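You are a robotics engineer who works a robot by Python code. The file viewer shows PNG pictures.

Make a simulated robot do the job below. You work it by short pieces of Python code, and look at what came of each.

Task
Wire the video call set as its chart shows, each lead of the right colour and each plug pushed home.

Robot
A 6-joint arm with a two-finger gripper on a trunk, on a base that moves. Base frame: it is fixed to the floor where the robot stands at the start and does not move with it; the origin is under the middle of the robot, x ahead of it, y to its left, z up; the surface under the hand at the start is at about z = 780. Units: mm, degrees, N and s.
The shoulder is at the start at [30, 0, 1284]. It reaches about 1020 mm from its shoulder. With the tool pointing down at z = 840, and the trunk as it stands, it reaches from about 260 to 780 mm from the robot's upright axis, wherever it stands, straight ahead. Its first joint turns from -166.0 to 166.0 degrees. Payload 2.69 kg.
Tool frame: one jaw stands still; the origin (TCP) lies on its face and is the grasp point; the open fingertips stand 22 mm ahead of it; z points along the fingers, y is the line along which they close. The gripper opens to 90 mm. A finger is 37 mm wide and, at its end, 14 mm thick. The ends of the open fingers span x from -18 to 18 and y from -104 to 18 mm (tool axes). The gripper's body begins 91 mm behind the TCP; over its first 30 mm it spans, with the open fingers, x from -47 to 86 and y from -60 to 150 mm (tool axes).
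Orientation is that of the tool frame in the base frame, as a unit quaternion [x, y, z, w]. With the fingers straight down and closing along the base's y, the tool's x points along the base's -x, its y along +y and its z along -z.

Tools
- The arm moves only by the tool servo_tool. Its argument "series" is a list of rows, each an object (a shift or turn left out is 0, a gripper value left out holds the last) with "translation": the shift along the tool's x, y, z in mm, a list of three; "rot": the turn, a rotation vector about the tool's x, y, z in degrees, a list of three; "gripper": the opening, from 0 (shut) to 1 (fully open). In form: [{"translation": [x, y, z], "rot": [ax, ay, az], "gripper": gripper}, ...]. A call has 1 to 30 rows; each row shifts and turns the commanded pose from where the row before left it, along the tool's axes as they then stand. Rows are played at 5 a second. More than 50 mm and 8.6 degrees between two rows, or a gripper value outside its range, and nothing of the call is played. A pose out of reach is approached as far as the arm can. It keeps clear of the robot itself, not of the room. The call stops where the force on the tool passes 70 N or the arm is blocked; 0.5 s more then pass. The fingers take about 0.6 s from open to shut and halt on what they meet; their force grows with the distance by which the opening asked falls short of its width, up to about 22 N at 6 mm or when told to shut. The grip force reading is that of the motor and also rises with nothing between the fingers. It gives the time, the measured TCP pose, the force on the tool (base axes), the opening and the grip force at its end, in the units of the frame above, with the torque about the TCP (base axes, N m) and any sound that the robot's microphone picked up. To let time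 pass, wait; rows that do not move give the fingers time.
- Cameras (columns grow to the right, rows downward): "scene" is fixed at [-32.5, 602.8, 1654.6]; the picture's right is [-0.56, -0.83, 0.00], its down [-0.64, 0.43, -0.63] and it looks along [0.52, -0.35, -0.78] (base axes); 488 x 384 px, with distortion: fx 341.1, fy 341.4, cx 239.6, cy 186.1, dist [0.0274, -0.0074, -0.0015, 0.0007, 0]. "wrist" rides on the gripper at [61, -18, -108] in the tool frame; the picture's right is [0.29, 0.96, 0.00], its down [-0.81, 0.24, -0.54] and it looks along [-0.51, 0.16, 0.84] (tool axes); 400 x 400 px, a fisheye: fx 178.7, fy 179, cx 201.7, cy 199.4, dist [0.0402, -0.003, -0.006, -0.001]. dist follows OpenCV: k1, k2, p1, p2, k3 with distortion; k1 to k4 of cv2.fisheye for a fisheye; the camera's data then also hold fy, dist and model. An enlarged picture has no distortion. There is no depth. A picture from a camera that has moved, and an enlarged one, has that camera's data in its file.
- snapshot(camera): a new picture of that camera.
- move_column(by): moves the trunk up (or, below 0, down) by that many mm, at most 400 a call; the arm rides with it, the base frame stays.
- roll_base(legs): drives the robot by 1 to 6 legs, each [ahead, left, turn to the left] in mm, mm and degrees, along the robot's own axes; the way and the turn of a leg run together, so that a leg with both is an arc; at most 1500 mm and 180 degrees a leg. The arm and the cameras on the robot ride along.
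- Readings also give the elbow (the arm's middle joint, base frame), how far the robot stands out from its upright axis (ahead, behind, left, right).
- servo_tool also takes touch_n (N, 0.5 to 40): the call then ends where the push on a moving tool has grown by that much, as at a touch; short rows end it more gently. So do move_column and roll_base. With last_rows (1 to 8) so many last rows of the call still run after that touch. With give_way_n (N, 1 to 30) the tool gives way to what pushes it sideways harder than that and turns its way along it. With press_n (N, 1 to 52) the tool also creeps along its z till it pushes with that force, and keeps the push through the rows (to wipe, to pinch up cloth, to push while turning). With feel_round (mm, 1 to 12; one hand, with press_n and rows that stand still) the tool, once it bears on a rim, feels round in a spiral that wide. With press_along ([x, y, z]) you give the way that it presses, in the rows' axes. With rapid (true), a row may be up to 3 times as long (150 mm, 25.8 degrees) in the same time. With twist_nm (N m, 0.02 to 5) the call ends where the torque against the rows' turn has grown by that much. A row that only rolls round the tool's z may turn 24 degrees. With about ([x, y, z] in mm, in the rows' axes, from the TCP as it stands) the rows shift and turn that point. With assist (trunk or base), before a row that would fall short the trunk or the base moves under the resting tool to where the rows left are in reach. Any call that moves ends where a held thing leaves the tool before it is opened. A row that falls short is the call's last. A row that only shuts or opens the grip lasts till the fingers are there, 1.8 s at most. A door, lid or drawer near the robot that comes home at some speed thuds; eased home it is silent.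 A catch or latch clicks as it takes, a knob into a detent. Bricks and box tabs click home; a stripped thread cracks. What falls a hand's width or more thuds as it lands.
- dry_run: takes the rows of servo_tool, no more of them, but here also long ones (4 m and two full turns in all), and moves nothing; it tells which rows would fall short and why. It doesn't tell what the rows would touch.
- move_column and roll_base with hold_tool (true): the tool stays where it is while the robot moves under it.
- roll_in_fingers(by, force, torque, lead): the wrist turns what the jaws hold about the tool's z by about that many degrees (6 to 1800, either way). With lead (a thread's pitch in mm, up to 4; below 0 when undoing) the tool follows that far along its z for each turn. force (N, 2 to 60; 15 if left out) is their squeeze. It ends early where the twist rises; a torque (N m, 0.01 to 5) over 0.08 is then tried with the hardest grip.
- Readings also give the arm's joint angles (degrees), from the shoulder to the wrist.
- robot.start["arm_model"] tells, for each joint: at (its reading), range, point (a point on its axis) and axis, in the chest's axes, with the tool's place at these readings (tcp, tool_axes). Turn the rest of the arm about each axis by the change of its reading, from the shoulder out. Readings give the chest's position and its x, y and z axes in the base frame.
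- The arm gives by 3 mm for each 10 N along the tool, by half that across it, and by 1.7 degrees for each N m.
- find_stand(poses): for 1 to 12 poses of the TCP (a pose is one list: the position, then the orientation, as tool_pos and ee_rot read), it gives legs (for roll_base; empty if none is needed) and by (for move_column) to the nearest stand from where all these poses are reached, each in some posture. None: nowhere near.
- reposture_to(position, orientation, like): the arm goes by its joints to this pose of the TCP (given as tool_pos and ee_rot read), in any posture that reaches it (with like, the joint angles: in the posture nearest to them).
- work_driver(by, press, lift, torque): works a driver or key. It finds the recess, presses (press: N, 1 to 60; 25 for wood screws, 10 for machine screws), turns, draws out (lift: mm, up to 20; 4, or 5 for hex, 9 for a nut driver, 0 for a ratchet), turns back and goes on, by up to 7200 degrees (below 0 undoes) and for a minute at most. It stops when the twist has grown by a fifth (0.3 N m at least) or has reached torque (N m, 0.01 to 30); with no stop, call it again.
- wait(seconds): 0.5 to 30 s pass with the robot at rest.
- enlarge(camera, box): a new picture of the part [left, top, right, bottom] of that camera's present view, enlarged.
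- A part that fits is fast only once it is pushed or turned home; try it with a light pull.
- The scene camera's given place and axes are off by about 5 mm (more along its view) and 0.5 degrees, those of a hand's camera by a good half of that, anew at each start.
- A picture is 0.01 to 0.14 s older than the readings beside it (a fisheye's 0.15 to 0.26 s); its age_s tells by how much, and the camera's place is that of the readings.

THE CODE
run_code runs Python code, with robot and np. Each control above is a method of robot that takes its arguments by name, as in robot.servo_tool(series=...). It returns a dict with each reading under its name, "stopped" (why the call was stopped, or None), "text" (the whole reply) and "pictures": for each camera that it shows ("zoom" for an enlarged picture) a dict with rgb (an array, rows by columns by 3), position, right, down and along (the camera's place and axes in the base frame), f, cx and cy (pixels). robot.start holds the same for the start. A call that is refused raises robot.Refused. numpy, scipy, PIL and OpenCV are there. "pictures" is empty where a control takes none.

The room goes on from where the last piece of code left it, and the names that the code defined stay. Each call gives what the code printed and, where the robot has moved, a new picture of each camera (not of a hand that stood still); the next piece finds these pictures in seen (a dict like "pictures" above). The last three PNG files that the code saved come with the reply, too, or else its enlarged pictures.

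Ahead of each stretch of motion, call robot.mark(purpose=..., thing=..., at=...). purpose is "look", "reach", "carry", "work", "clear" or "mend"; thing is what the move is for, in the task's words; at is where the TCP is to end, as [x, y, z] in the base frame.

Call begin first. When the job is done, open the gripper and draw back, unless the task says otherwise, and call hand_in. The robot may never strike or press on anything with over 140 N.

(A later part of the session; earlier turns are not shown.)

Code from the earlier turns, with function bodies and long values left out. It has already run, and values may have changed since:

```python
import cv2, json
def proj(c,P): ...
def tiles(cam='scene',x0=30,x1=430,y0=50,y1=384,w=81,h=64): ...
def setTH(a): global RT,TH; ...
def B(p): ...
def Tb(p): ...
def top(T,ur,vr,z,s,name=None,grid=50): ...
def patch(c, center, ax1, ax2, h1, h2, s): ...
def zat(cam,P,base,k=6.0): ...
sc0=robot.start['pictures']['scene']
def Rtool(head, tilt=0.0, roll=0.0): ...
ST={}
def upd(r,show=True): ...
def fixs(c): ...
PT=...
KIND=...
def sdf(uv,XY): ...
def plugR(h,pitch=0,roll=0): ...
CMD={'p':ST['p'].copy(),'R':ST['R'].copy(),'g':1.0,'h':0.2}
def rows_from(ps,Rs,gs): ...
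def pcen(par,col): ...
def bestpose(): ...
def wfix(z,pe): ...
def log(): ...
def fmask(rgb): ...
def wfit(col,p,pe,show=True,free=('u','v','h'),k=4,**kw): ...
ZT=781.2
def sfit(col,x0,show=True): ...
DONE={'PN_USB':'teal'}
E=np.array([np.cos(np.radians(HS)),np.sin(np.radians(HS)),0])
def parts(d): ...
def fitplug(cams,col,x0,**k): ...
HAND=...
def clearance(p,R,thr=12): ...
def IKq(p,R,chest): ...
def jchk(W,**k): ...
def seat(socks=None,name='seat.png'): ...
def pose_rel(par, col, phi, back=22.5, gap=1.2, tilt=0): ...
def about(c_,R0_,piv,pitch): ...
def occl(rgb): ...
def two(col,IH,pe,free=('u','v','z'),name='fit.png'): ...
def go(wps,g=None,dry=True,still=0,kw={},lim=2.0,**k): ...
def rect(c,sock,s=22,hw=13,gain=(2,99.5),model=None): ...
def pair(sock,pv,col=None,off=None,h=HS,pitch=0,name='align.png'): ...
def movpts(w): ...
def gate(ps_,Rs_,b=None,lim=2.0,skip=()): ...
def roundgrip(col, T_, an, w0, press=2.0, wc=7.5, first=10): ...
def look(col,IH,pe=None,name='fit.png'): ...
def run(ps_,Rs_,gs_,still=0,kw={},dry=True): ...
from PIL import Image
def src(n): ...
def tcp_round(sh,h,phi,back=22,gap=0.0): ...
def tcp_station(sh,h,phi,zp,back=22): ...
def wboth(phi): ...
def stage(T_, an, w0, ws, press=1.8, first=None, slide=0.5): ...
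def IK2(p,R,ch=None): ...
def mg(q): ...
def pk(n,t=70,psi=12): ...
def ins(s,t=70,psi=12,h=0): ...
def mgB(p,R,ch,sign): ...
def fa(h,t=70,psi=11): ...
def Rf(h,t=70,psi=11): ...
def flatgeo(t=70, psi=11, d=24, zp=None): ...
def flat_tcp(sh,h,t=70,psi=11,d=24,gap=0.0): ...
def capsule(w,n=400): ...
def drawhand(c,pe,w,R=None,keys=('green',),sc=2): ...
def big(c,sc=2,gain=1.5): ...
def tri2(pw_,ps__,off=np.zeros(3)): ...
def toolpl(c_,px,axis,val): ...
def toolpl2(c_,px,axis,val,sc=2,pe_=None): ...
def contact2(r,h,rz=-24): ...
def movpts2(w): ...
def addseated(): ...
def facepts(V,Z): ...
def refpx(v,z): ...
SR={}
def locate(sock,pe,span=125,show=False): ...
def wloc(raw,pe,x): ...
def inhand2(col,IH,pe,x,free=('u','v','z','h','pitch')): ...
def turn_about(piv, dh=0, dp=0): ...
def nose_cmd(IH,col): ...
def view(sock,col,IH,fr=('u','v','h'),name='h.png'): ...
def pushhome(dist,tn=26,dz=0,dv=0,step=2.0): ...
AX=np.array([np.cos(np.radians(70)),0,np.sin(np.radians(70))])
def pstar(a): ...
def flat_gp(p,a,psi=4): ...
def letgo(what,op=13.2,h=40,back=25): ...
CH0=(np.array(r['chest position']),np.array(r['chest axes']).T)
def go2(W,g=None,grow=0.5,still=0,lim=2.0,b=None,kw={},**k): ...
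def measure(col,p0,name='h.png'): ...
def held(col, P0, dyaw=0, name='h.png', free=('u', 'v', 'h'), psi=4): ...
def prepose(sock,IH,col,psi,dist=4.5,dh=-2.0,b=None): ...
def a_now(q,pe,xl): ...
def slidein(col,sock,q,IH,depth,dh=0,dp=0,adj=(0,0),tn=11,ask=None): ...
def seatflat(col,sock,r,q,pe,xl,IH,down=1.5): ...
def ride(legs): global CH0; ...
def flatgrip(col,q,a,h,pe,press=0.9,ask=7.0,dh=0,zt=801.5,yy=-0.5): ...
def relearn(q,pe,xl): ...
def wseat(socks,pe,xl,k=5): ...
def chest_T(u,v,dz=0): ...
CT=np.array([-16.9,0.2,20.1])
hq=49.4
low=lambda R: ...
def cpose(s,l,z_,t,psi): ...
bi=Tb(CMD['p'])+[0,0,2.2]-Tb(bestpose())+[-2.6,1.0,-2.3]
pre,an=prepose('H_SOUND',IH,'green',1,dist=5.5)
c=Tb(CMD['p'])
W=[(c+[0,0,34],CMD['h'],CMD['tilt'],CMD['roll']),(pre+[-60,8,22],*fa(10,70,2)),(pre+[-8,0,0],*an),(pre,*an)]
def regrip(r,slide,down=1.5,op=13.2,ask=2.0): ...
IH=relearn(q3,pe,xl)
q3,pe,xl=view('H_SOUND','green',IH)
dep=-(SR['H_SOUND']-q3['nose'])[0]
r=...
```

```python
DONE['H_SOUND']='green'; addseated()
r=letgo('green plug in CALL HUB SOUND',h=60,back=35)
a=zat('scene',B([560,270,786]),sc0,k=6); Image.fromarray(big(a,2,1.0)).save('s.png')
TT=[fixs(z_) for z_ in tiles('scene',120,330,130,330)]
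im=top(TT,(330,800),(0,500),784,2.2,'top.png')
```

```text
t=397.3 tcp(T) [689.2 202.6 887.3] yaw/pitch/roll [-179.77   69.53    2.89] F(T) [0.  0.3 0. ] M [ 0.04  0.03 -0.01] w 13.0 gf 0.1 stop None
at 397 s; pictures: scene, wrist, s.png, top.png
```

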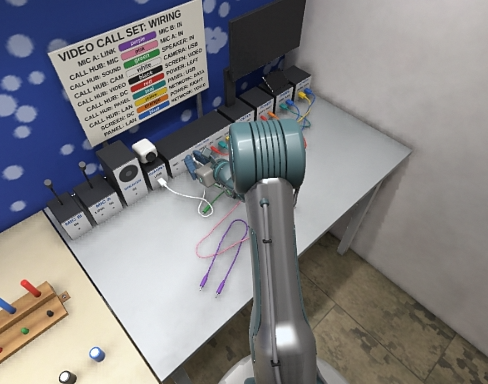

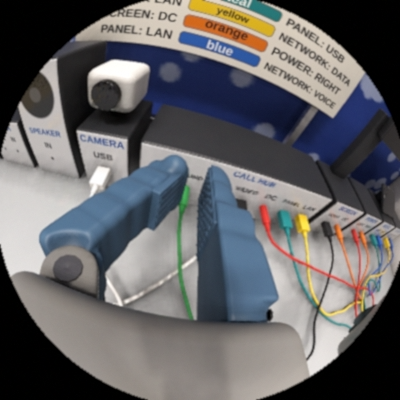

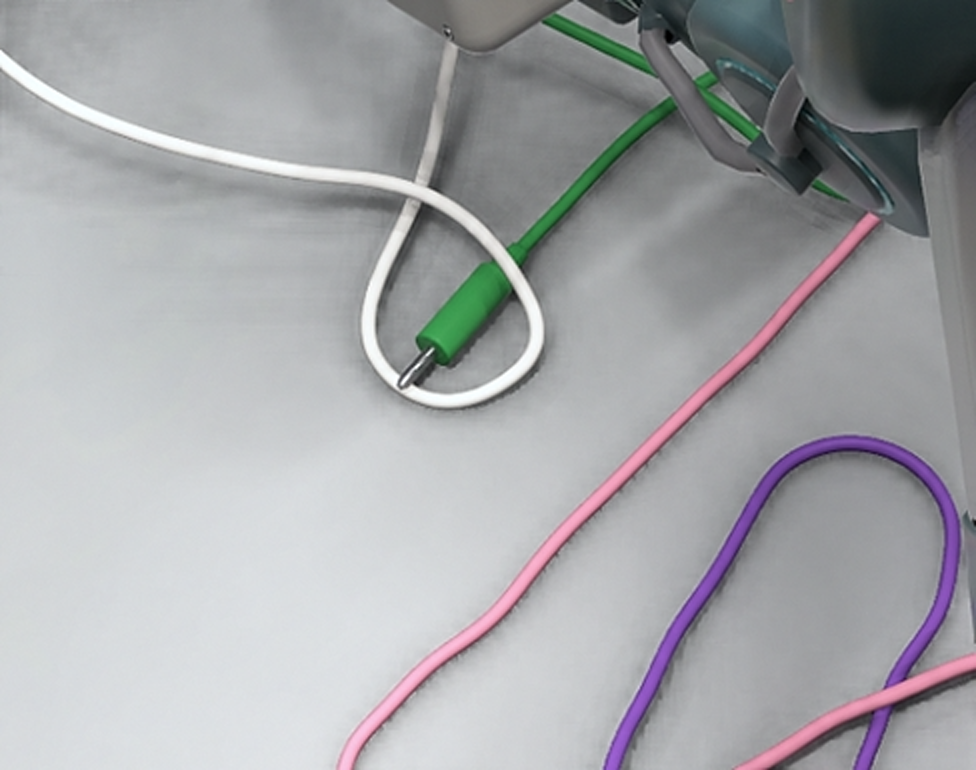

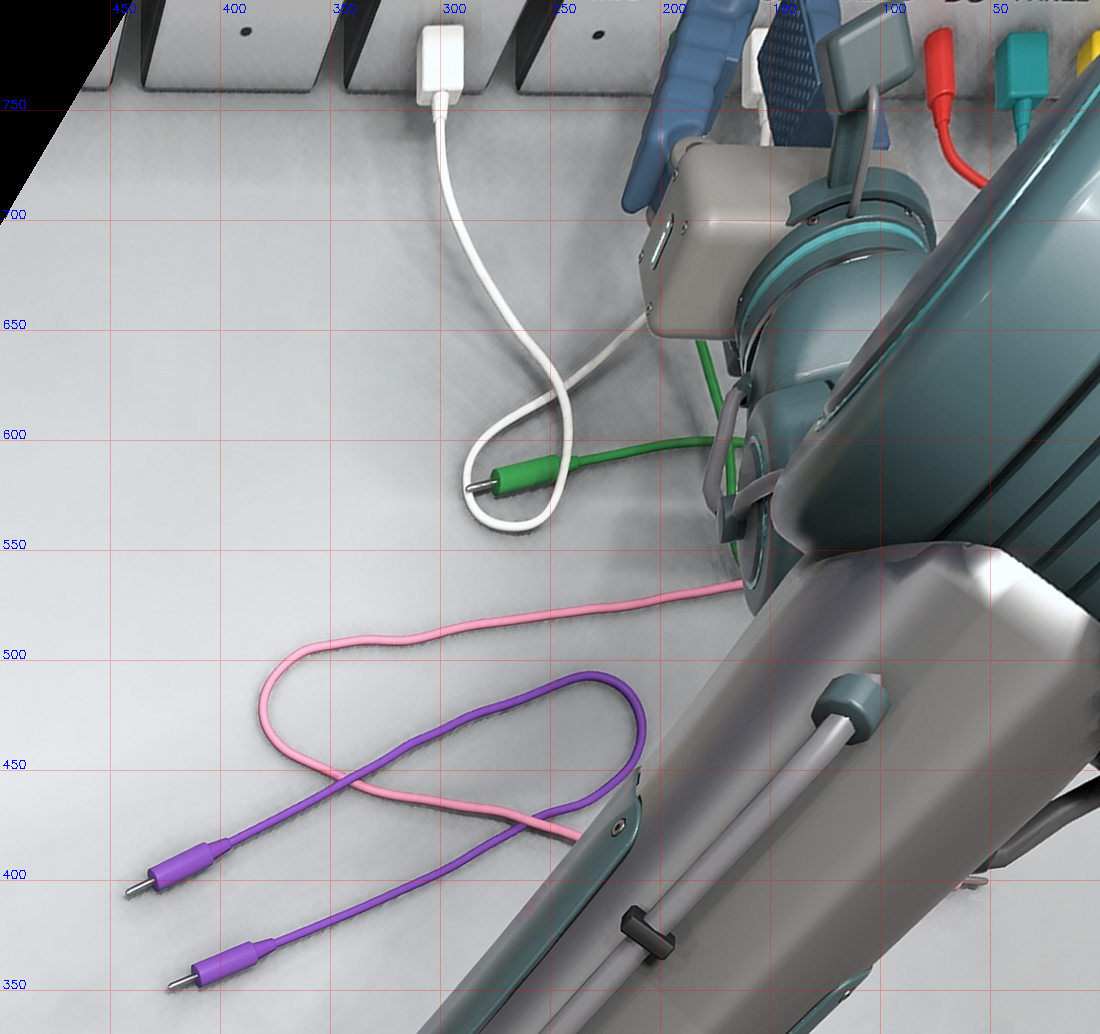

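```python
pgA=sfit('green',(581,276,102))
def cornerpose(p,s,l,z_,h,t,psi):
    a=np.radians(p['h']); e=np.array([np.cos(a),np.sin(a),0]); n=np.array([-np.sin(a),np.cos(a),0]); R=Rf(h,t,psi)
    P=np.array([p['u'],p['v'],0])+e*s+n*l-Tb(R@CT); P[2]=ZT+z_-low(R)+1.0; return P,R
for h in (80,86,92,98):
    for s_,t_ in ((-46,62),(-46,70),(-5,70)):
        P,R=cornerpose(pgA,s_,-8,0,h,t_,4); print(h,s_,t_,P.round(0),[x for x in clearance(P,R,22) if x[1]!='table'],IKq(B(P),R,CH0).round(0))
```

```text
green {'u': 579.02, 'v': 276.19, 'h': 104.25, 'rms': 0.2}
80 -46 62 [595. 224. 806.] [('white', 'p_H_DC', 14.7), ('white', 'r_H_DC', 16.2)] [45. 68. 62. 48. 94. 36.]
80 -46 70 [594. 221. 805.] [('white', 'p_H_PANEL', 13.7), ('white', 'r_H_PANEL', 13.0), ('white', 'p_H_DC', 4.9), ('white', 'r_H_DC', 0.1)] [ 46.  73.  56.  52. 101.  37.]
80 -5 70 [584. 261. 805.] [('white', 'p_H_VIDEO', 15.4), ('white', 'r_H_VIDEO', 5.4), ('white', 'r_H_DC', 17.9)] [44. 68. 68. 53. 96. 32.]
86 -46 62 [596. 224. 806.] [('white', 'row2', 19.8), ('white', 'p_H_VIDEO', 14.3), ('white', 'r_H_VIDEO', 17.5), ('white', 'p_H_DC', 19.5), ('white', 'r_H_DC', 22.0)] [44. 71. 55. 45. 99. 36.]
86 -46 70 [595. 221. 805.] [('white', 'row2', 19.1), ('white', 'p_H_PANEL', 13.9), ('white', 'r_H_PANEL', 16.9), ('white', 'p_H_VIDEO', 9.1), ('white', 'r_H_VIDEO', 13.8), ('white', 'p_H_DC', 2.0), ('white', 'r_H_DC', 4.6)] [ 44.  77.  48.  50. 107.  38.]
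86 -5 70 [585. 260. 805.] [('white', 'p_H_CAM', 7.5), ('white', 'r_H_CAM', 12.2), ('white', 'p_H_VIDEO', 3.8), ('white', 'r_H_VIDEO', 5.4), ('white', 'p_H_DC', 16.9), ('white', 'r_H_DC', 18.3)] [ 43.  71.  62.  50. 101.  33.]
92 -46 62 [597. 224. 806.] [('white', 'row2', 8.3), ('white', 'p_H_VIDEO', 12.4), ('white', 'r_H_VIDEO', 13.5)] [ 42.  74.  48.  42. 105.  36.]
92 -46 70 [597. 220. 805.] [('white', 'row2', 6.4), ('white', 'p_H_PANEL', 17.4), ('white', 'r_H_PANEL', 20.1), ('white', 'p_H_VIDEO', -2.7), ('white', 'r_H_VIDEO', 1.9), ('white', 'p_H_DC', 6.0), ('white', 'r_H_DC', 7.7)] [ 43.  81.  38.  48. 114.  39.]
92 -5 70 [587. 260. 805.] [('white', 'row2', 16.5), ('white', 'p_H_CAM', -1.9), ('white', 'r_H_CAM', -1.0), ('white', 'p_H_VIDEO', 6.7), ('white', 'r_H_VIDEO', 9.4), ('white', 'p_H_DC', 20.1), ('white', 'r_H_DC', 21.8)] [ 41.  74.  55.  47. 107.  33.]
98 -46 62 [598. 224. 806.] [('white', 'row2', -6.8), ('white', 'p_H_CAM', 18.0), ('white', 'p_H_VIDEO', 12.2), ('white', 'r_H_VIDEO', 14.6)] [ 41.  78.  39.  40. 111.  36.]
98 -46 70 [598. 220. 805.] [('white', 'row2', -10.3), ('white', 'p_H_PANEL', 20.7), ('white', 'p_H_CAM', 15.0), ('white', 'p_H_VIDEO', -2.2), ('white', 'r_H_VIDEO', -1.2), ('white', 'p_H_DC', 9.1), ('white', 'r_H_DC', 10.5)] [ 42.  88.  22.  48. 123.  43.]
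98 -5 70 [588. 260. 805.] [('white', 'row2', -0.2), ('white', 'p_H_CAM', -0.7), ('white', 'r_H_CAM', 0.8), ('white', 'p_H_VIDEO', 10.4), ('white', 'r_H_VIDEO', 12.5), ('white', 'p_H_SOUND', 15.6), ('white', 'r_H_SOUND', 20.1)] [ 40.  77.  47.  44. 112.  34.]
at 397 s; pictures: 1567_zoom.png
```

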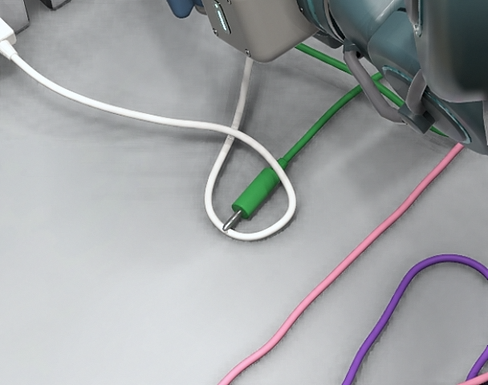

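```python
def cpos(uv,z_,h,t,psi):
    R=Rf(h,t,psi); P=np.array([uv[0],uv[1],0.])-Tb(R@CT); P[2]=ZT+z_-low(R)+1.0; return P,R
for uv,h in (((594,231),90),((594,231),93),((591.5,271),93),((588,271),95)):
    P,R=cpos(uv,0,h,62,8); print(uv,h,P.round(0),clearance(P,R,22),IKq(B(P),R,CH0).round(0))
bf=np.array([0.5,1.0,3.0])
hov=cpos((594,231),20,91,62,8)[0]
robot.mark(purpose='reach',thing='green plug 2',at=[float(x) for x in B(cpos((589,271),0,93,62,8)[0])])
W=[(np.array([610,215,880]),*fa(48,64,5)),(hov+bf+[-4,0,28],*fa(84,62,8)),(hov+bf,*fa(91,62,8))]
jchk(W,rad=60)
r=go2(W,g=19.5,still=1,rad=60,lim=6)
pe=bestpose(); log()
wz=zat('wrist',B([582,258,787]),ST['w'],k=3); a=zat('scene',B([580,250,790]),sc0,k=6)
Image.fromarray(np.hstack([cv2.resize(big(wz,2,1.1),(770,770)),big(a,2,1.0)])).save('h.png')
qw=wfit('green',pgA,pe,free=('u','v','h'))
```

```text
(594, 231) 90 [590. 221. 806.] [('fixed', 'table', -1.3), ('white', 'row2', 20.1), ('moving', 'table', 0.3)] [ 44.  72.  54.  44. 101.  31.]
(594, 231) 93 [591. 221. 806.] [('fixed', 'table', -1.3), ('white', 'row2', 14.6), ('white', 'p_H_VIDEO', 21.8), ('moving', 'table', 0.3)] [ 43.  73.  50.  43. 104.  31.]
(591.5, 271) 93 [588. 261. 806.] [('fixed', 'table', -1.3), ('white', 'row2', 17.1), ('moving', 'table', 0.3)] [41. 68. 61. 43. 98. 28.]
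(588, 271) 95 [585. 261. 806.] [('fixed', 'table', -1.3), ('white', 'row2', 16.6), ('moving', 'table', 0.3)] [ 41.  69.  60.  42. 100.  27.]
rows 15 min [37. 42. 54. 44. 48. 21.] max [ 48.  70. 110. 132. 103.  38.] step [ 2.  3.  6. 11.  5.  4.]
t=400.8 tcp(T) [591.  222.1 825.1] yaw/pitch/roll [-73.97  61.2   16.9 ] F(T) [ 0.3 -0.4 -0.4] M [-0.01 -0.02  0.03] w 19.2 gf 0.1 stop None
  cmd [591.1 222.1 829.3] read [591.  222.1 825.1] cam [590.9 221.4 823.3]
green {'u': 578.1, 'v': 272.6, 'h': 104.18, 'rms': 0.34}
at 401 s; pictures: scene, wrist, h.png
```

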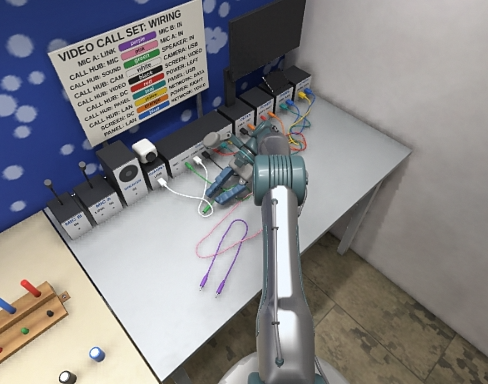

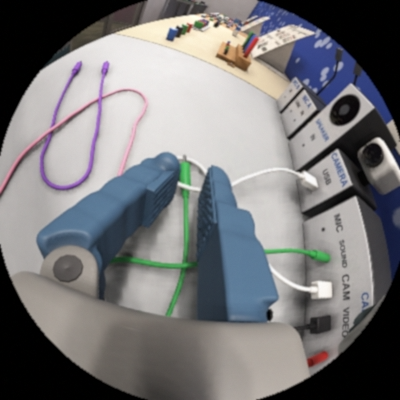

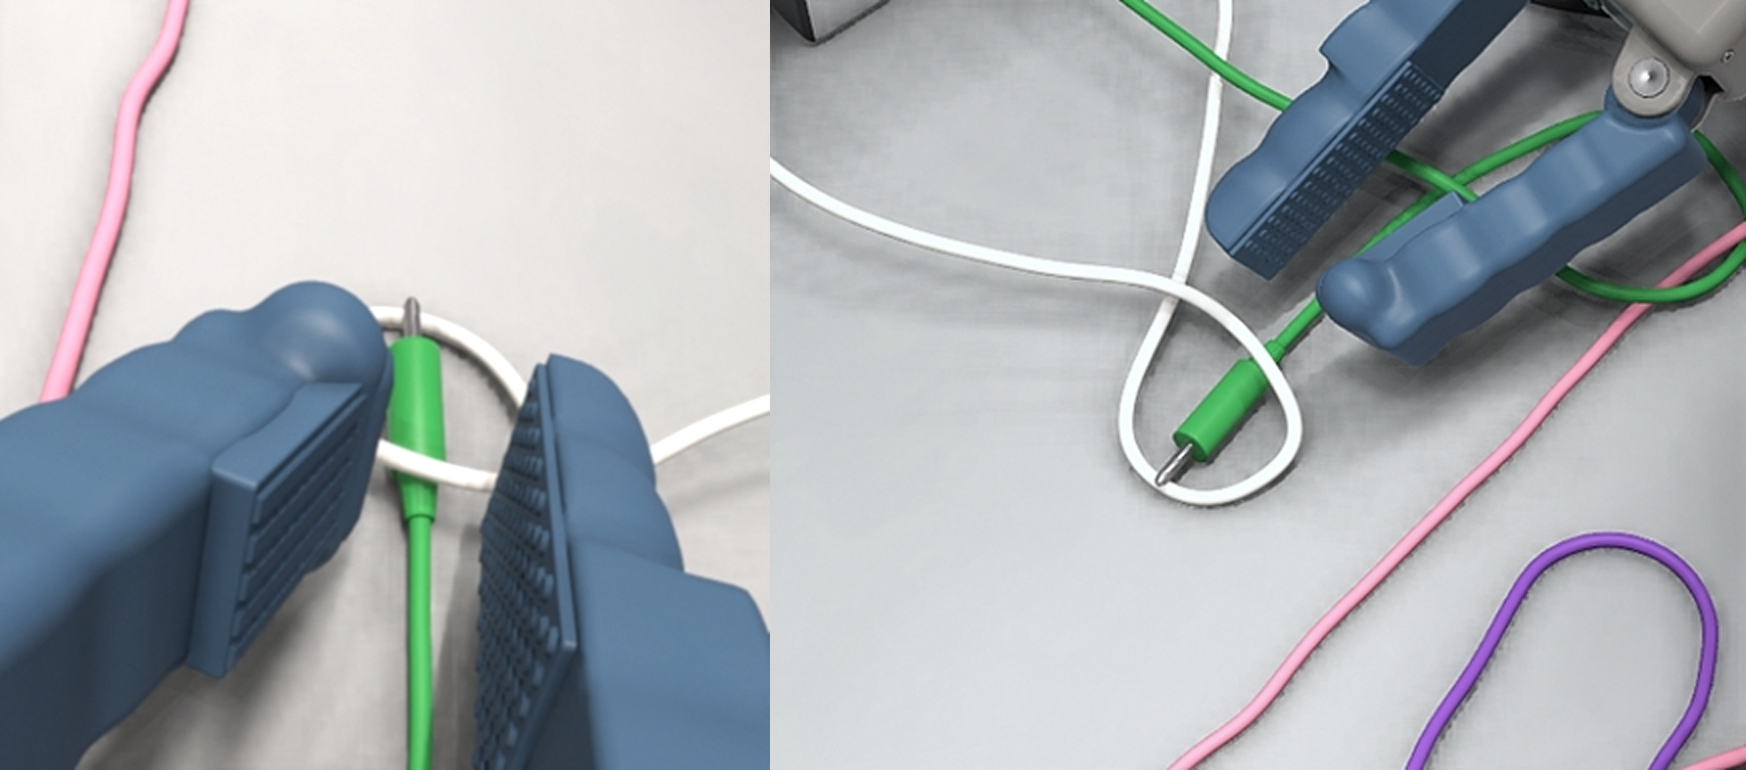

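```python
def wmask(rgb,thr):
    g=rgb.astype(float); m=(g.min(2)>thr)&(g.max(2)-g.min(2)<40); return cv2.dilate(m.astype(np.uint8),np.ones((5,5),np.uint8))>0
def fitmasked(col,p,pe,free=('u','v','h','z'),thr=150):
    raw=zat('wrist',pcen(p,col),ST['w'],k=4.5); c=wfix(raw,pe); fm=fmask(c['rgb'])
    g=cv2.GaussianBlur(c['rgb'].astype(np.float32),(0,0),1); bgv=np.median(g.min(2)[~fm]); 
    # white cable: band that cuts the plug's outline; take it as the bright pixels inside the plug's predicted hull
    mdl=[q_@plugR(p['h']).T+B([p['u'],p['v'],p['z']]) for q_ in parts(PT[KIND[col]])]
    yy,xx=np.mgrid[:400,:400]; XY=np.stack([xx.ravel(),yy.ravel()],1)
    ins_=(np.minimum(sdf(proj(c,mdl[0]),XY),sdf(proj(c,mdl[1]),XY))<-5).reshape(400,400)
    wm=cv2.dilate((ins_&(g.min(2)>0.8*bgv)).astype(np.uint8),np.ones((9,31),np.uint8))>0
    q=fitplug([c],col,[p['u'],p['v'],p['z'],p['h']],show=True,free=free,ign=[fm|wm],blurs=(0.8,0.4)); q['P']=ST['R'].T@(B([q['u'],q['v'],q['z']])-pe)
    q['im'][cv2.resize(wm.astype(np.uint8),q['im'].shape[1::-1])>0]//=2; return q
p0=dict(qw); p0.update(u=578.6,v=276,z=783,h=104)
for i in range(2): p0=fitmasked('green',p0,pe)
print(p0['P'].round(1)); Image.fromarray(cv2.resize(p0['im'],(800,800))).save('h.png')
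xl=locate('H_MIC',pe)
```

```text
green {'u': 579.18, 'v': 277.81, 'z': 781.35, 'h': 103.58, 'rms': 0.04}
green {'u': 579.21, 'v': 277.74, 'z': 781.42, 'h': 103.55, 'rms': 0.04}
[-10.  -16.5  68.8]
  located by 16 patches; shift [1.02 1.3  2.18] rot [-0.09 -0.11  0.02] rms 0.21 [816, 838, 860]
at 401 s; pictures: h.png
```

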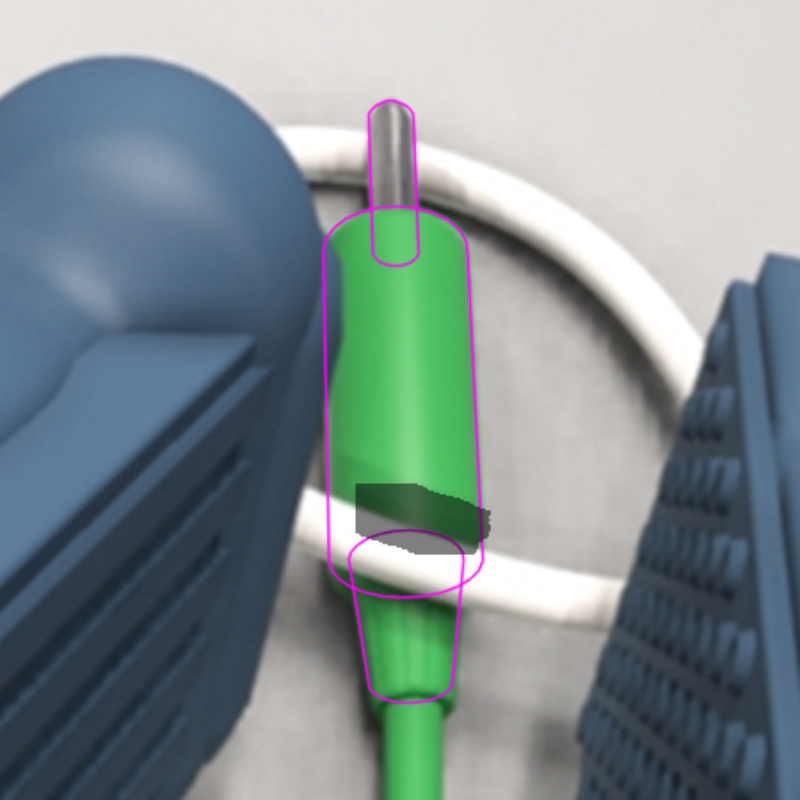

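```python
cw=wloc(zat('wrist',B([586,250,790]),ST['w'],k=4),pe,xl); cs=fixs(zat('scene',B([590,255,790]),sc0,k=14))
h_=np.radians(103.8); ef=np.array([np.cos(h_),np.sin(h_),0]); el=np.array([-np.sin(h_),np.cos(h_),0]); S_=np.array([579.4,276.2,0])
out=[]
for z_ in (786,790,794):
    row=[]
    for c_ in (cw,cs):
        im,_=patch(c_,B(S_-ef*20+[0,0,z_]),B(-el),B(ef),35,35,6); im=np.ascontiguousarray(im)
        for s_ in range(-50,15,10): cv2.line(im,(0,(15-s_)*6),(420,(15-s_)*6),(255,0,0),1); cv2.putText(im,str(s_),(2,(15-s_)*6-2),0,0.4,(255,0,0),1)
        cv2.putText(im,'z%d'%z_,(360,20),0,0.6,(255,0,0),2); row.append(im)
    out.append(np.vstack(row))
Image.fromarray(np.hstack(out)).save('h.png')
```

```text
at 401 s; pictures: h.png
```

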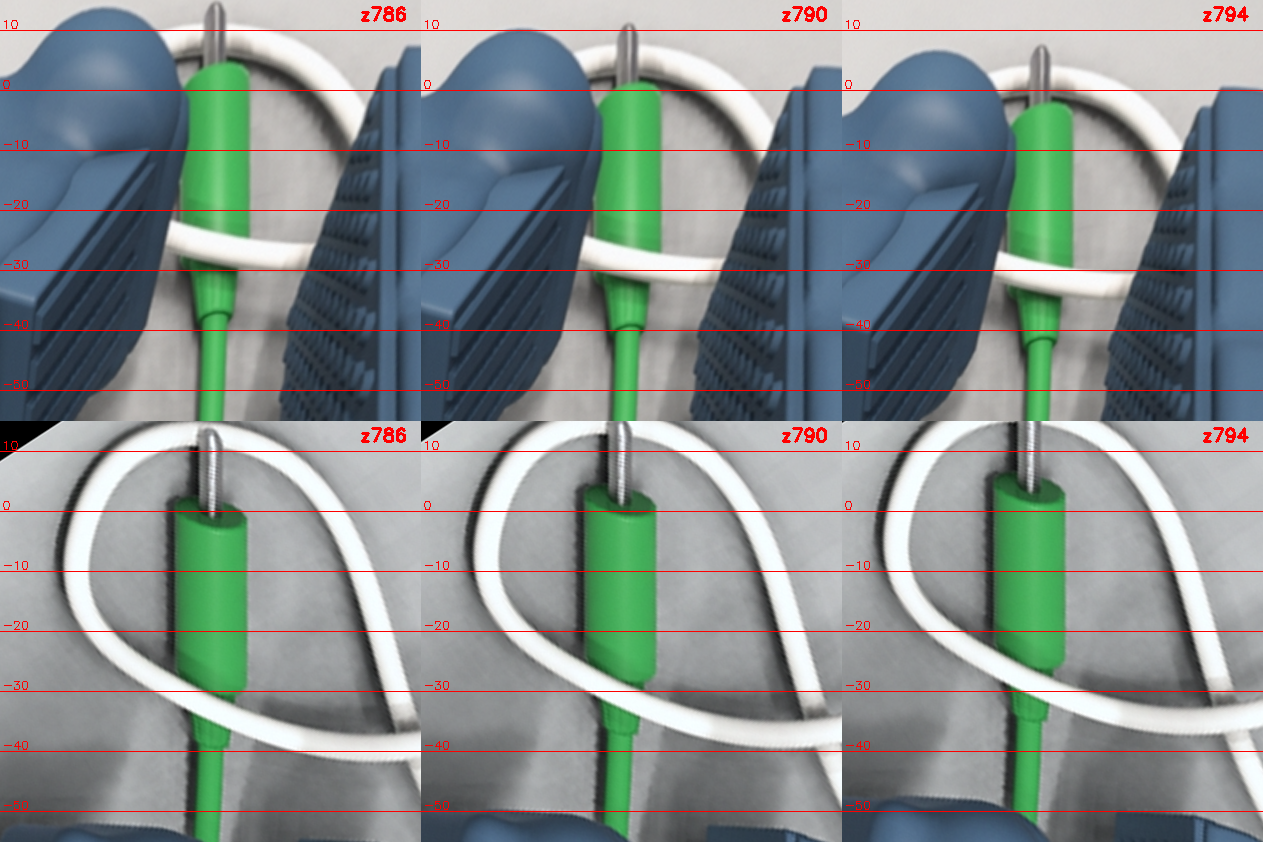

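```python
pg=dict(u=579.4,v=276.2,h=103.8); bq=Tb(CMD['p'])-Tb(pe+xl[:3]); print(bq.round(1))
K=[(-46,-5,12,90,64,8),(-46,-5.5,5,89,66,8),(-45,-6,1.8,89,67,8),(-41,-6.8,1.6,89.5,68,8),(-37,-7.3,2.8,90.5,68,8),(-33,-7.8,6,91.5,68,8),(-28,-8.2,7,93,68,8),(-22,-8.5,4,94.5,68,7),(-16,-8.8,1.7,96,68,6.5),(-10,-9.1,1.3,97,68,6),(-5.2,-9.3,1.0,97.5,68,5.5)]
PR=[cornerpose(pg,s_,l_,z_-1.0,h,t_,ps) for s_,l_,z_,h,t_,ps in K]
for k_,(P,R) in zip(K,PR): print(k_,P.round(1),[x for x in clearance(P,R,13) if x[0] not in('fixed',)],IKq(B(P),R,CH0).round(0)[2:5])
ps_=[B(P+bq) for P,R in PR]; Rs_=[R for P,R in PR]
print(robot.dry_run(series=rows_from(ps_,Rs_,[None]*len(K)))['text'])
```

```text
[-0.9 -0.9  2.9]
(-46, -5, 12, 90, 64, 8) [591.7 222.1 816.9] [('moving', 'table', 10.8)] [ 52.  45. 104.]
(-46, -5.5, 5, 89, 66, 8) [592.  221.4 809.6] [('moving', 'table', 3.4)] [ 51.  47. 105.]
(-45, -6, 1.8, 89, 67, 8) [592.3 222.1 806.2] [('moving', 'table', -0.1)] [ 50.  47. 105.]
(-41, -6.8, 1.6, 89.5, 68, 8) [592.2 225.7 805.7] [('green', 'table', 12.6), ('white', 'p_H_VIDEO', 11.6), ('white', 'r_H_VIDEO', 12.2), ('moving', 'table', -0.5)] [ 50.  48. 106.]
(-37, -7.3, 2.8, 90.5, 68, 8) [592.  229.7 806.9] [('white', 'p_H_VIDEO', 12.6), ('white', 'r_H_VIDEO', 12.9), ('moving', 'table', 0.7)] [ 50.  47. 107.]
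(-33, -7.8, 6, 91.5, 68, 8) [591.7 233.6 810.1] [('moving', 'table', 3.9)] [ 50.  47. 107.]
(-28, -8.2, 7, 93, 68, 8) [591.3 238.5 811.1] [('white', 'row2', 12.8), ('moving', 'table', 4.9)] [ 50.  46. 108.]
(-22, -8.5, 4, 94.5, 68, 7) [590.9 244.4 808.2] [('white', 'row2', 8.6), ('white', 'p_H_CAM', 11.4), ('moving', 'table', 2.3)] [ 49.  45. 109.]
(-16, -8.8, 1.7, 96, 68, 6.5) [590.2 250.2 805.9] [('white', 'row2', 5.0), ('white', 'p_H_CAM', 7.3), ('white', 'r_H_CAM', 7.9), ('moving', 'table', 0.1)] [ 49.  44. 109.]
(-10, -9.1, 1.3, 97, 68, 6) [589.5 256.1 805.6] [('white', 'row2', 2.8), ('white', 'p_H_CAM', 5.6), ('white', 'r_H_CAM', 6.5), ('moving', 'table', -0.1)] [ 49.  44. 109.]
(-5.2, -9.3, 1.0, 97.5, 68, 5.5) [588.9 260.9 805.3] [('green', 'table', 12.9), ('white', 'row2', 1.8), ('white', 'p_H_CAM', 4.8), ('white', 'r_H_CAM', 6.9), ('moving', 'table', -0.2)] [ 50.  43. 109.]
every row is in reach
at 401 s; pictures: scene, wrist
```

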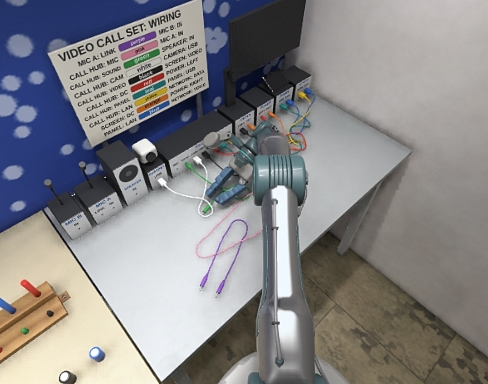

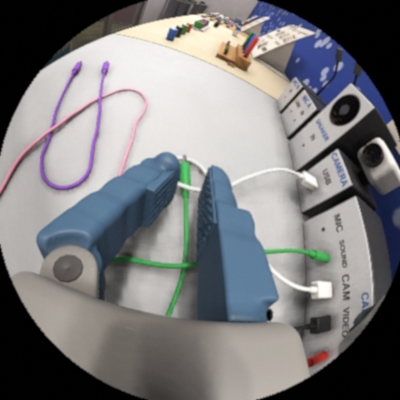

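```python
K=[(-46,-5,13,90,64,8),(-45.5,-5.8,6,89,66,7),(-43.5,-6.5,3,89,68,7),(-39,-7.2,3,89.5,69,7),(-35.5,-7.8,5,90,69,7),(-32,-8.3,8,91,69,7),(-27,-8.8,8.5,92,68.5,7),(-21.5,-9.3,5,93,68,6.5),(-16,-9.7,2.2,94,67.5,6),(-10,-10.1,1.8,94.7,67,6),(-5.2,-10.4,1.6,95,67,6)]
PR=[cornerpose(pg,s_,l_,z_-1.0,h,t_,ps) for s_,l_,z_,h,t_,ps in K]
ps_=[B(P+bq) for P,R in PR]; Rs_=[R for P,R in PR]; print(clearance(*PR[-1],14)); gate(ps_,Rs_,b=bq,lim=4)
r=run(ps_,Rs_,[None]*len(K),still=2,kw=dict(touch_n=12)); CMD.update(h=95-180,tilt=-67,roll=-6); contact2(r,95)
pe=bestpose(); log()
wz=zat('wrist',B([582,268,787]),ST['w'],k=3); a=zat('scene',B([580,270,790]),sc0,k=7)
Image.fromarray(np.hstack([cv2.resize(big(wz,2,1.1),(770,770)),big(a,2,1.0)])).save('h.png')
```

```text
[('fixed', 'table', -0.6), ('white', 'row2', 8.5), ('white', 'p_H_CAM', 8.2), ('white', 'r_H_CAM', 9.1), ('moving', 'table', 0.4)]
t=404.1 tcp(T) [587.2 258.6 805.3] yaw/pitch/roll [-71.55  65.95  15.58] F(T) [-1.4 -3.3  3.5] M [-0.17 -0.3  -0.54] w 19.2 gf 0.0 stop None
  F fwd/left/up [-3.9  2.5  2.6] M [-282.  193. -540.] contact fwd -38.7 left -133.4
  cmd [588.3 260.6 809. ] read [587.2 258.6 805.3] cam [587.7 259.5 803.6]
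at 404 s; pictures: scene, wrist, h.png
```

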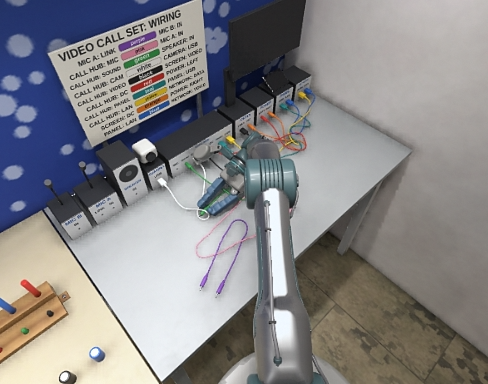

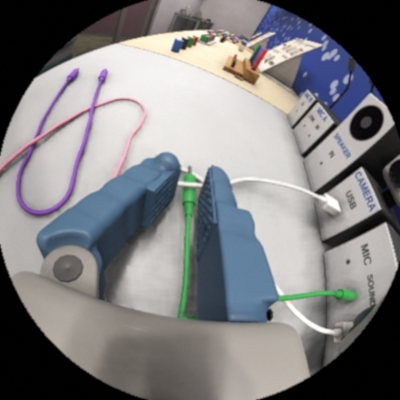

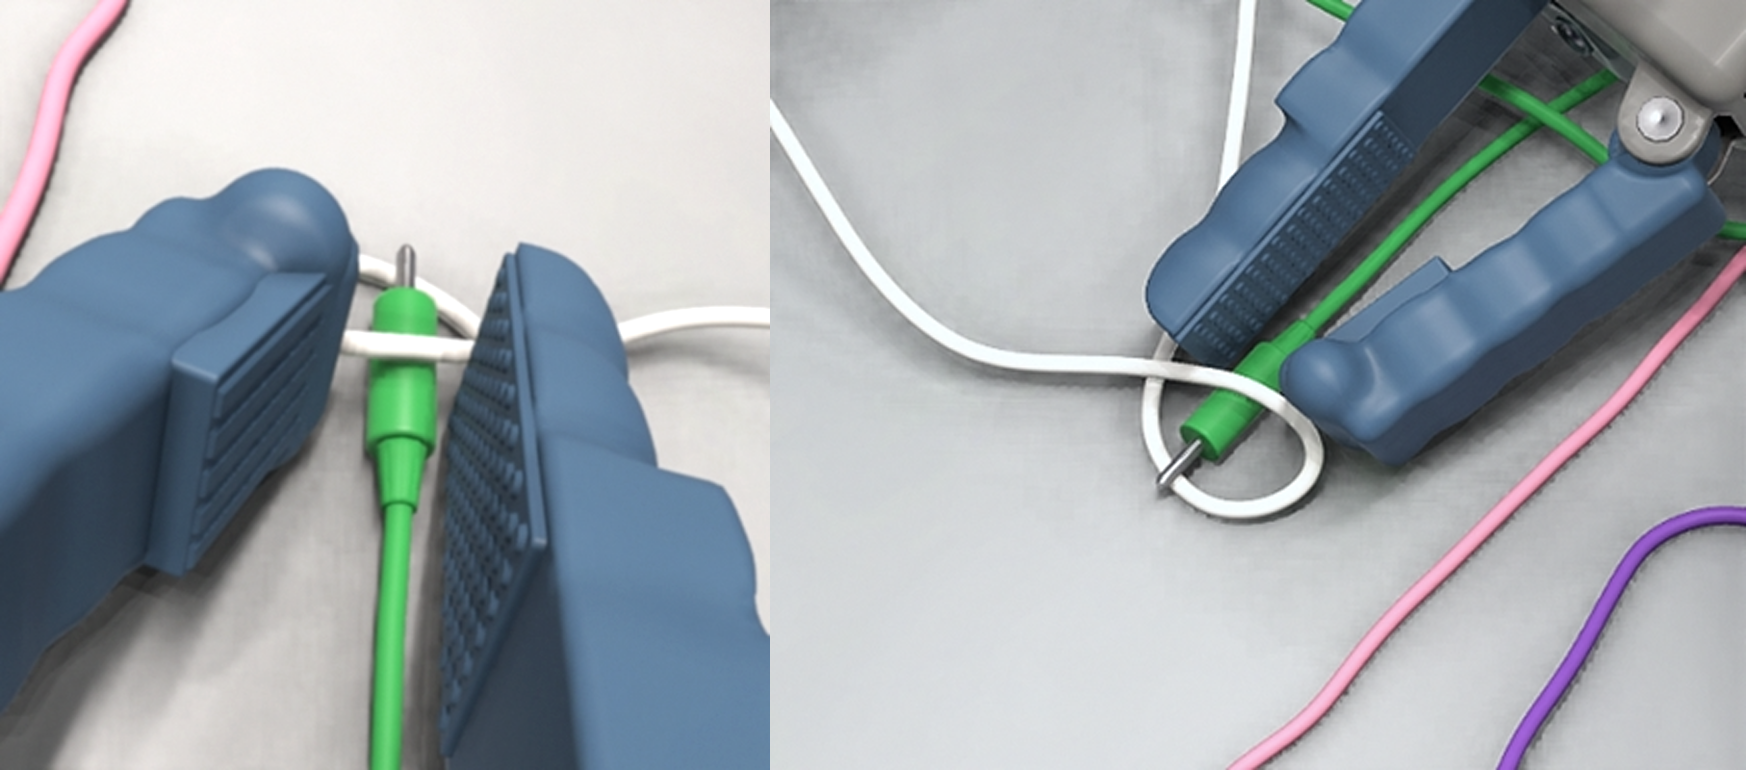

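```python
a=fixs(zat('scene',B([720,165,825]),sc0,k=7)); im=np.ascontiguousarray(big(a,2,1.2))
xl=locate('H_MIC',pe)
uv=np.array([proj(a,p) for p in HAND['white']@ST['R'].T+pe+xl[:3]])*2+0.5
cv2.polylines(im,[cv2.convexHull((uv*16).astype(np.int32))],True,(255,0,0),1,cv2.LINE_AA,4)
wz=zat('wrist',B([725,175,820]),ST['w'],k=4)
Image.fromarray(np.hstack([im,cv2.resize(big(wz,2,1.3),(770,770))])).save('h.png')
Q=(HAND['white']@ST['R'].T+pe+xl[:3])@RT; print(Q.min(0).round(0),Q.max(0).round(0))
```

```text
located by 7 patches; shift [1.9  1.82 2.76] rot [-0.2  -0.13  0.04] rms 0.20 [816, 838, 860]
[672. 108. 826.] [746. 196. 914.]
at 404 s; pictures: h.png
```

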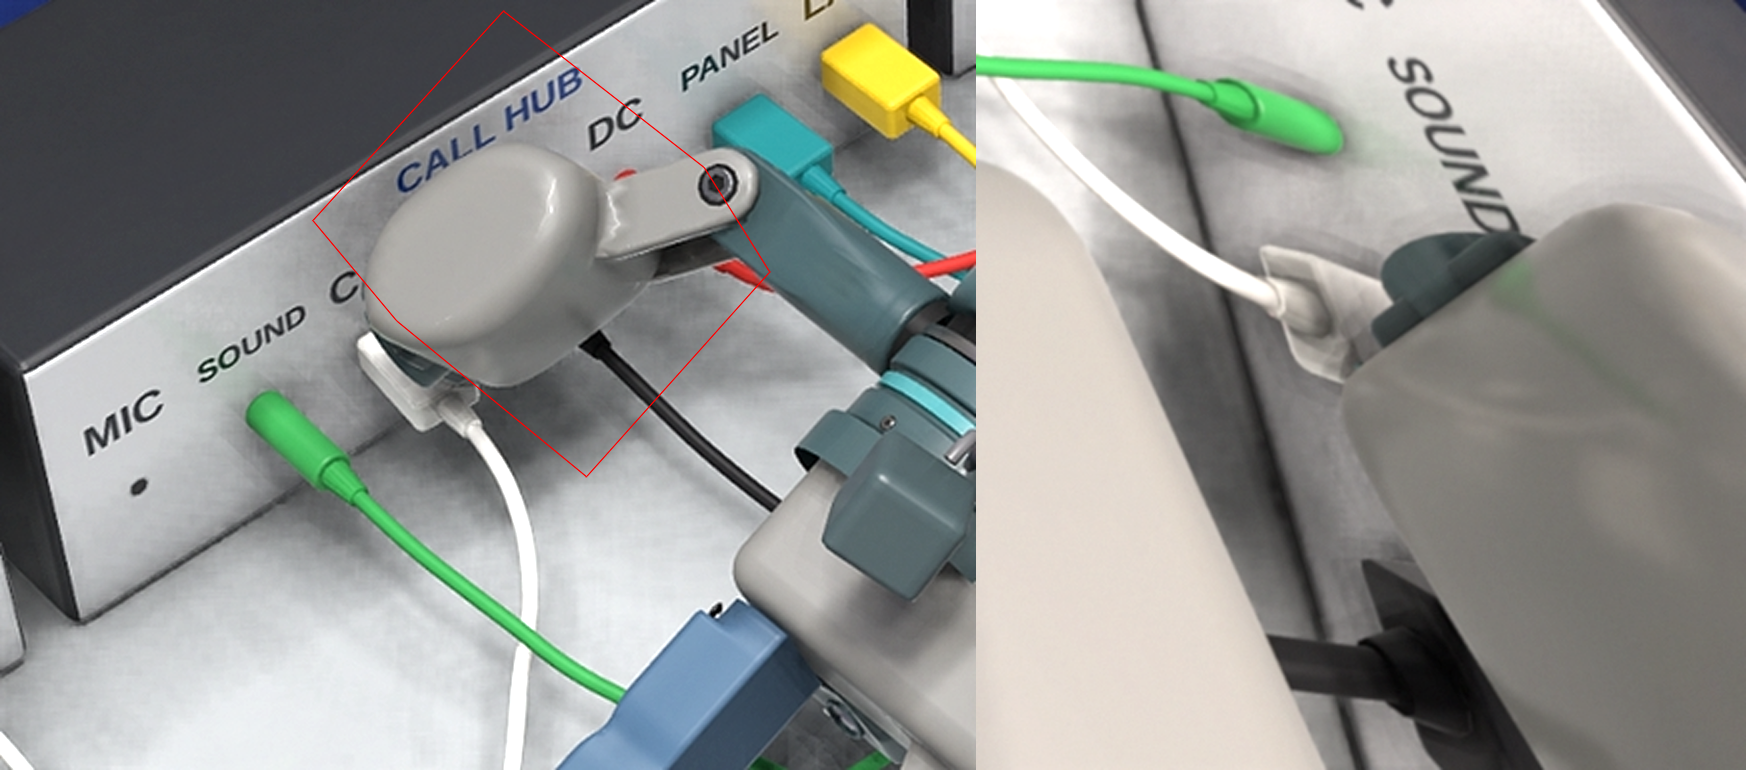

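```python
HAND['white']=HAND['white']*[38/30,1,1]
def fitband(col,p,pe,band,x=None,free=('u','v','h')):
    # band: (s0,s1) stretch of the plug that a cable covers in the wrist picture
    raw=zat('wrist',pcen(p,col),ST['w'],k=4.5); c=wfix(raw,pe) if x is None else wloc(raw,pe,x); fm=fmask(c['rgb'])
    R=plugR(p['h']); o=B([p['u'],p['v'],p['z']]); P=np.array([o+R@np.array([s_,l_,4]) for s_,l_ in ((band[0],-12),(band[0],12),(band[1],12),(band[1],-12))])
    wm=np.zeros((400,400),np.uint8); cv2.fillPoly(wm,[np.round(proj(c,P)).astype(np.int32)],1)
    q=fitplug([c],col,[p['u'],p['v'],p['z'],p['h']],show=True,free=free,ign=[fm|(wm>0)],blurs=(0.8,0.4))
    q['P']=ST['R'].T@(B([q['u'],q['v'],q['z']])-pe-(0 if x is None else x[:3])); q['im'][cv2.resize(wm,q['im'].shape[1::-1])>0]//=2; return q
p0=dict(u=579,v=288,z=786.9,h=98)
for i in range(2): p0=fitband('green',p0,pe,(-17,-5),xl)
Image.fromarray(cv2.resize(p0['im'],(700,700))).save('h.png')
cc=Tb(pe+xl[:3]+ST['R']@CT); print('corner',cc.round(1),'P',p0['P'].round(1))
```

```text
green {'u': 579.52, 'v': 288.43, 'h': 101.96, 'rms': 0.06}
green {'u': 579.51, 'v': 288.43, 'h': 101.92, 'rms': 0.06}
corner [591.2 272.8 783.9] P [ -6.6 -10.   33.6]
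at 404 s; pictures: h.png
```

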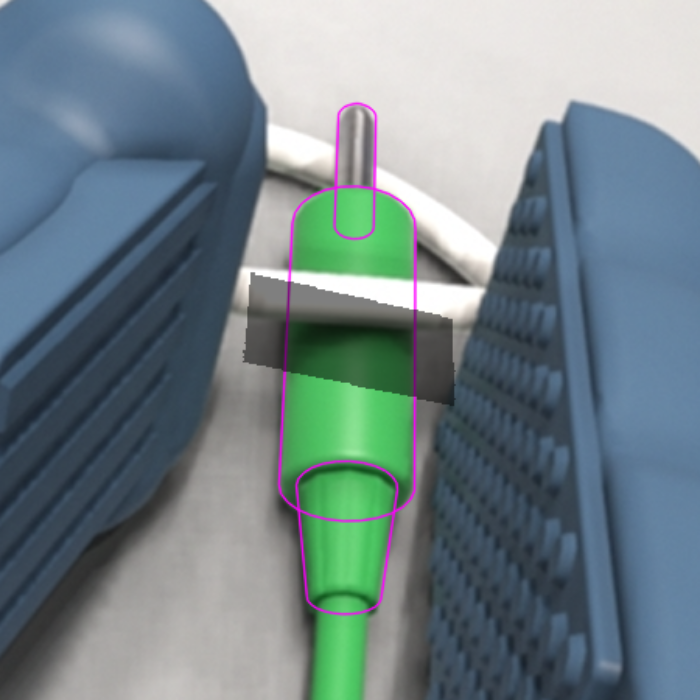

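```python
def plan_view(S_,h,pe,xl,zs=(783.3,),name='h.png',w=None):
    h_=np.radians(h); ef=np.array([np.cos(h_),np.sin(h_),0]); el=np.array([-np.sin(h_),np.cos(h_),0]); S_=np.array([S_[0],S_[1],0])
    cw=wloc(zat('wrist',B(S_-ef*15+[0,0,786]),ST['w'],k=3),pe,xl); cs=fixs(zat('scene',B(S_-ef*15+[0,0,786]),sc0,k=9)); row=[]
    for c_ in (cw,cs):
        im,_=patch(c_,B(S_-ef*15+[0,0,zs[0]]),B(-el),B(ef),45,45,8); im=np.ascontiguousarray(im)
        px=lambda P:np.stack([(45-(P-S_)@el)*8,(30-(P-S_)@ef)*8],-1)
        for k_,colr in (('fixed',(255,255,0)),('moving',(255,0,255))):
            H_=HAND[k_] if k_=='fixed' else movpts2(ST['r']['width'])
            if k_=='fixed': H_=np.array([[-16.9,y_,z_] for y_ in(0.2,14) for z_ in np.arange(-20,20.2,0.5)])
            Q=(H_@ST['R'].T+pe+xl[:3])@RT; Q=Q[Q[:,2]<Q[:,2].min()+4.2]
            cv2.polylines(im,[cv2.convexHull(px(Q*[1,1,0]).astype(np.int32))],True,colr,1,cv2.LINE_AA)
        for s_ in range(-50,30,10): cv2.line(im,(0,(30-s_)*8),(12,(30-s_)*8),(255,0,0),1); cv2.putText(im,str(s_),(14,(30-s_)*8+4),0,0.4,(255,0,0),1)
        for l_ in range(-40,50,10): cv2.putText(im,str(l_),((45-l_)*8-6,12),0,0.4,(255,0,0),1)
        row.append(im)
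    Image.fromarray(np.hstack(row)).save(name)
plan_view((579.5,288.4),102,pe,xl)
```

```text
at 404 s; pictures: h.png
```

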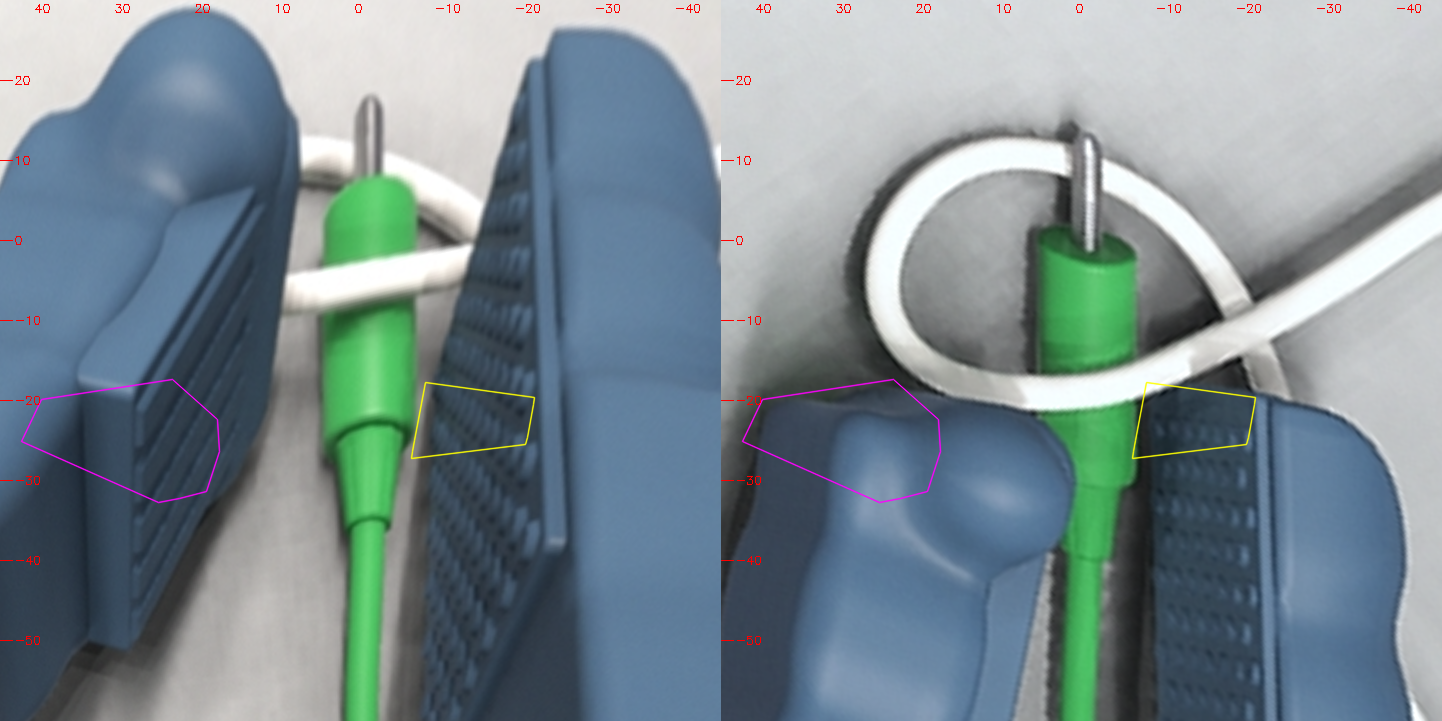

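```python
pg=dict(u=579.5,v=288.4,h=102); bq=Tb(CMD['p'])-Tb(pe+xl[:3])-[0.6,1.4,-0.8]*np.array([1,1,1]); print(bq.round(1))
K=[(-18.5,-8.4,2.6,95,63.5,7.5),(-17,-8.4,1.6,95.5,61,8),(-12.5,-8.5,1.2,96.3,61,8),(-8,-8.5,1.0,97,61,8),(-5.3,-8.5,0.7,97,61,8)]
PR=[cornerpose(pg,s_,l_,z_-1.0,h,t_,ps) for s_,l_,z_,h,t_,ps in K]
for k_,(P,R) in zip(K,PR): print(k_,(P+bq).round(1),[x for x in clearance(P,R,14) if x[0] not in('fixed',)],IKq(B(P),R,CH0).round(0)[2:5])
ps_=[B(P+bq) for P,R in PR]; Rs_=[R for P,R in PR]
r=run(ps_,Rs_,[None]*len(K),still=2,kw=dict(touch_n=12)); CMD.update(h=97-180,tilt=-61,roll=-8); contact2(r,97)
pe=bestpose(); log(); xl=locate('H_MIC',pe)
p0=dict(u=579,v=290.5,z=786.9,h=101)
for i in range(2): p0=fitband('green',p0,pe,(-3,3),xl)
cc=Tb(pe+xl[:3]+ST['R']@CT); print('corner',cc.round(1),'P',p0['P'].round(1))
plan_view((p0['u'],p0['v']),p0['h'],pe,xl)
```

```text
[-1.7 -1.6  2.6]
(-18.5, -8.4, 2.6, 95, 63.5, 7.5) [587.5 259.7 810.2] [('white', 'row2', 10.1), ('white', 'p_H_CAM', 12.2), ('white', 'r_H_CAM', 12.5), ('moving', 'table', 1.7)] [ 58.  43. 102.]
(-17, -8.4, 1.6, 95.5, 61, 8) [586.9 262.2 809.6] [('white', 'row2', 11.1), ('moving', 'table', 1.1)] [60. 42. 99.]
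(-12.5, -8.5, 1.2, 96.3, 61, 8) [586.2 266.6 809.2] [('white', 'row2', 9.9), ('moving', 'table', 0.7)] [60. 41. 99.]
(-8, -8.5, 1.0, 97, 61, 8) [585.4 271.  809. ] [('white', 'row2', 9.0), ('moving', 'table', 0.5)] [61. 41. 99.]
(-5.3, -8.5, 0.7, 97, 61, 8) [584.8 273.6 808.7] [('white', 'row2', 9.5), ('moving', 'table', 0.2)] [62. 41. 99.]
t=405.9 tcp(T) [584.7 273.7 804.9] yaw/pitch/roll [-69.15  60.16  15.87] F(T) [ 0.2 -1.   1.6] M [0.02 0.04 0.  ] w 18.8 gf 0.0 stop None
  F fwd/left/up [-0.5 -0.3  1.6] M [ 36. -20.   0.] contact fwd 19.9 left 27.0
  cmd [584.8 273.6 808.7] read [584.7 273.7 804.9] cam [584.7 274.7 804. ]
  located by 3 patches; shift [1.05 0.51 2.41] rot [-0.02 -0.08 -0.01] rms 0.08 [816, 838]
green {'u': 574.72, 'v': 294.45, 'h': 101.54, 'rms': 0.1}
green {'u': 574.76, 'v': 294.79, 'h': 101.43, 'rms': 0.29}
corner [588.1 284.5 782.6] P [ -6.1 -11.1  27.6]
at 406 s; pictures: scene, wrist, h.png
```

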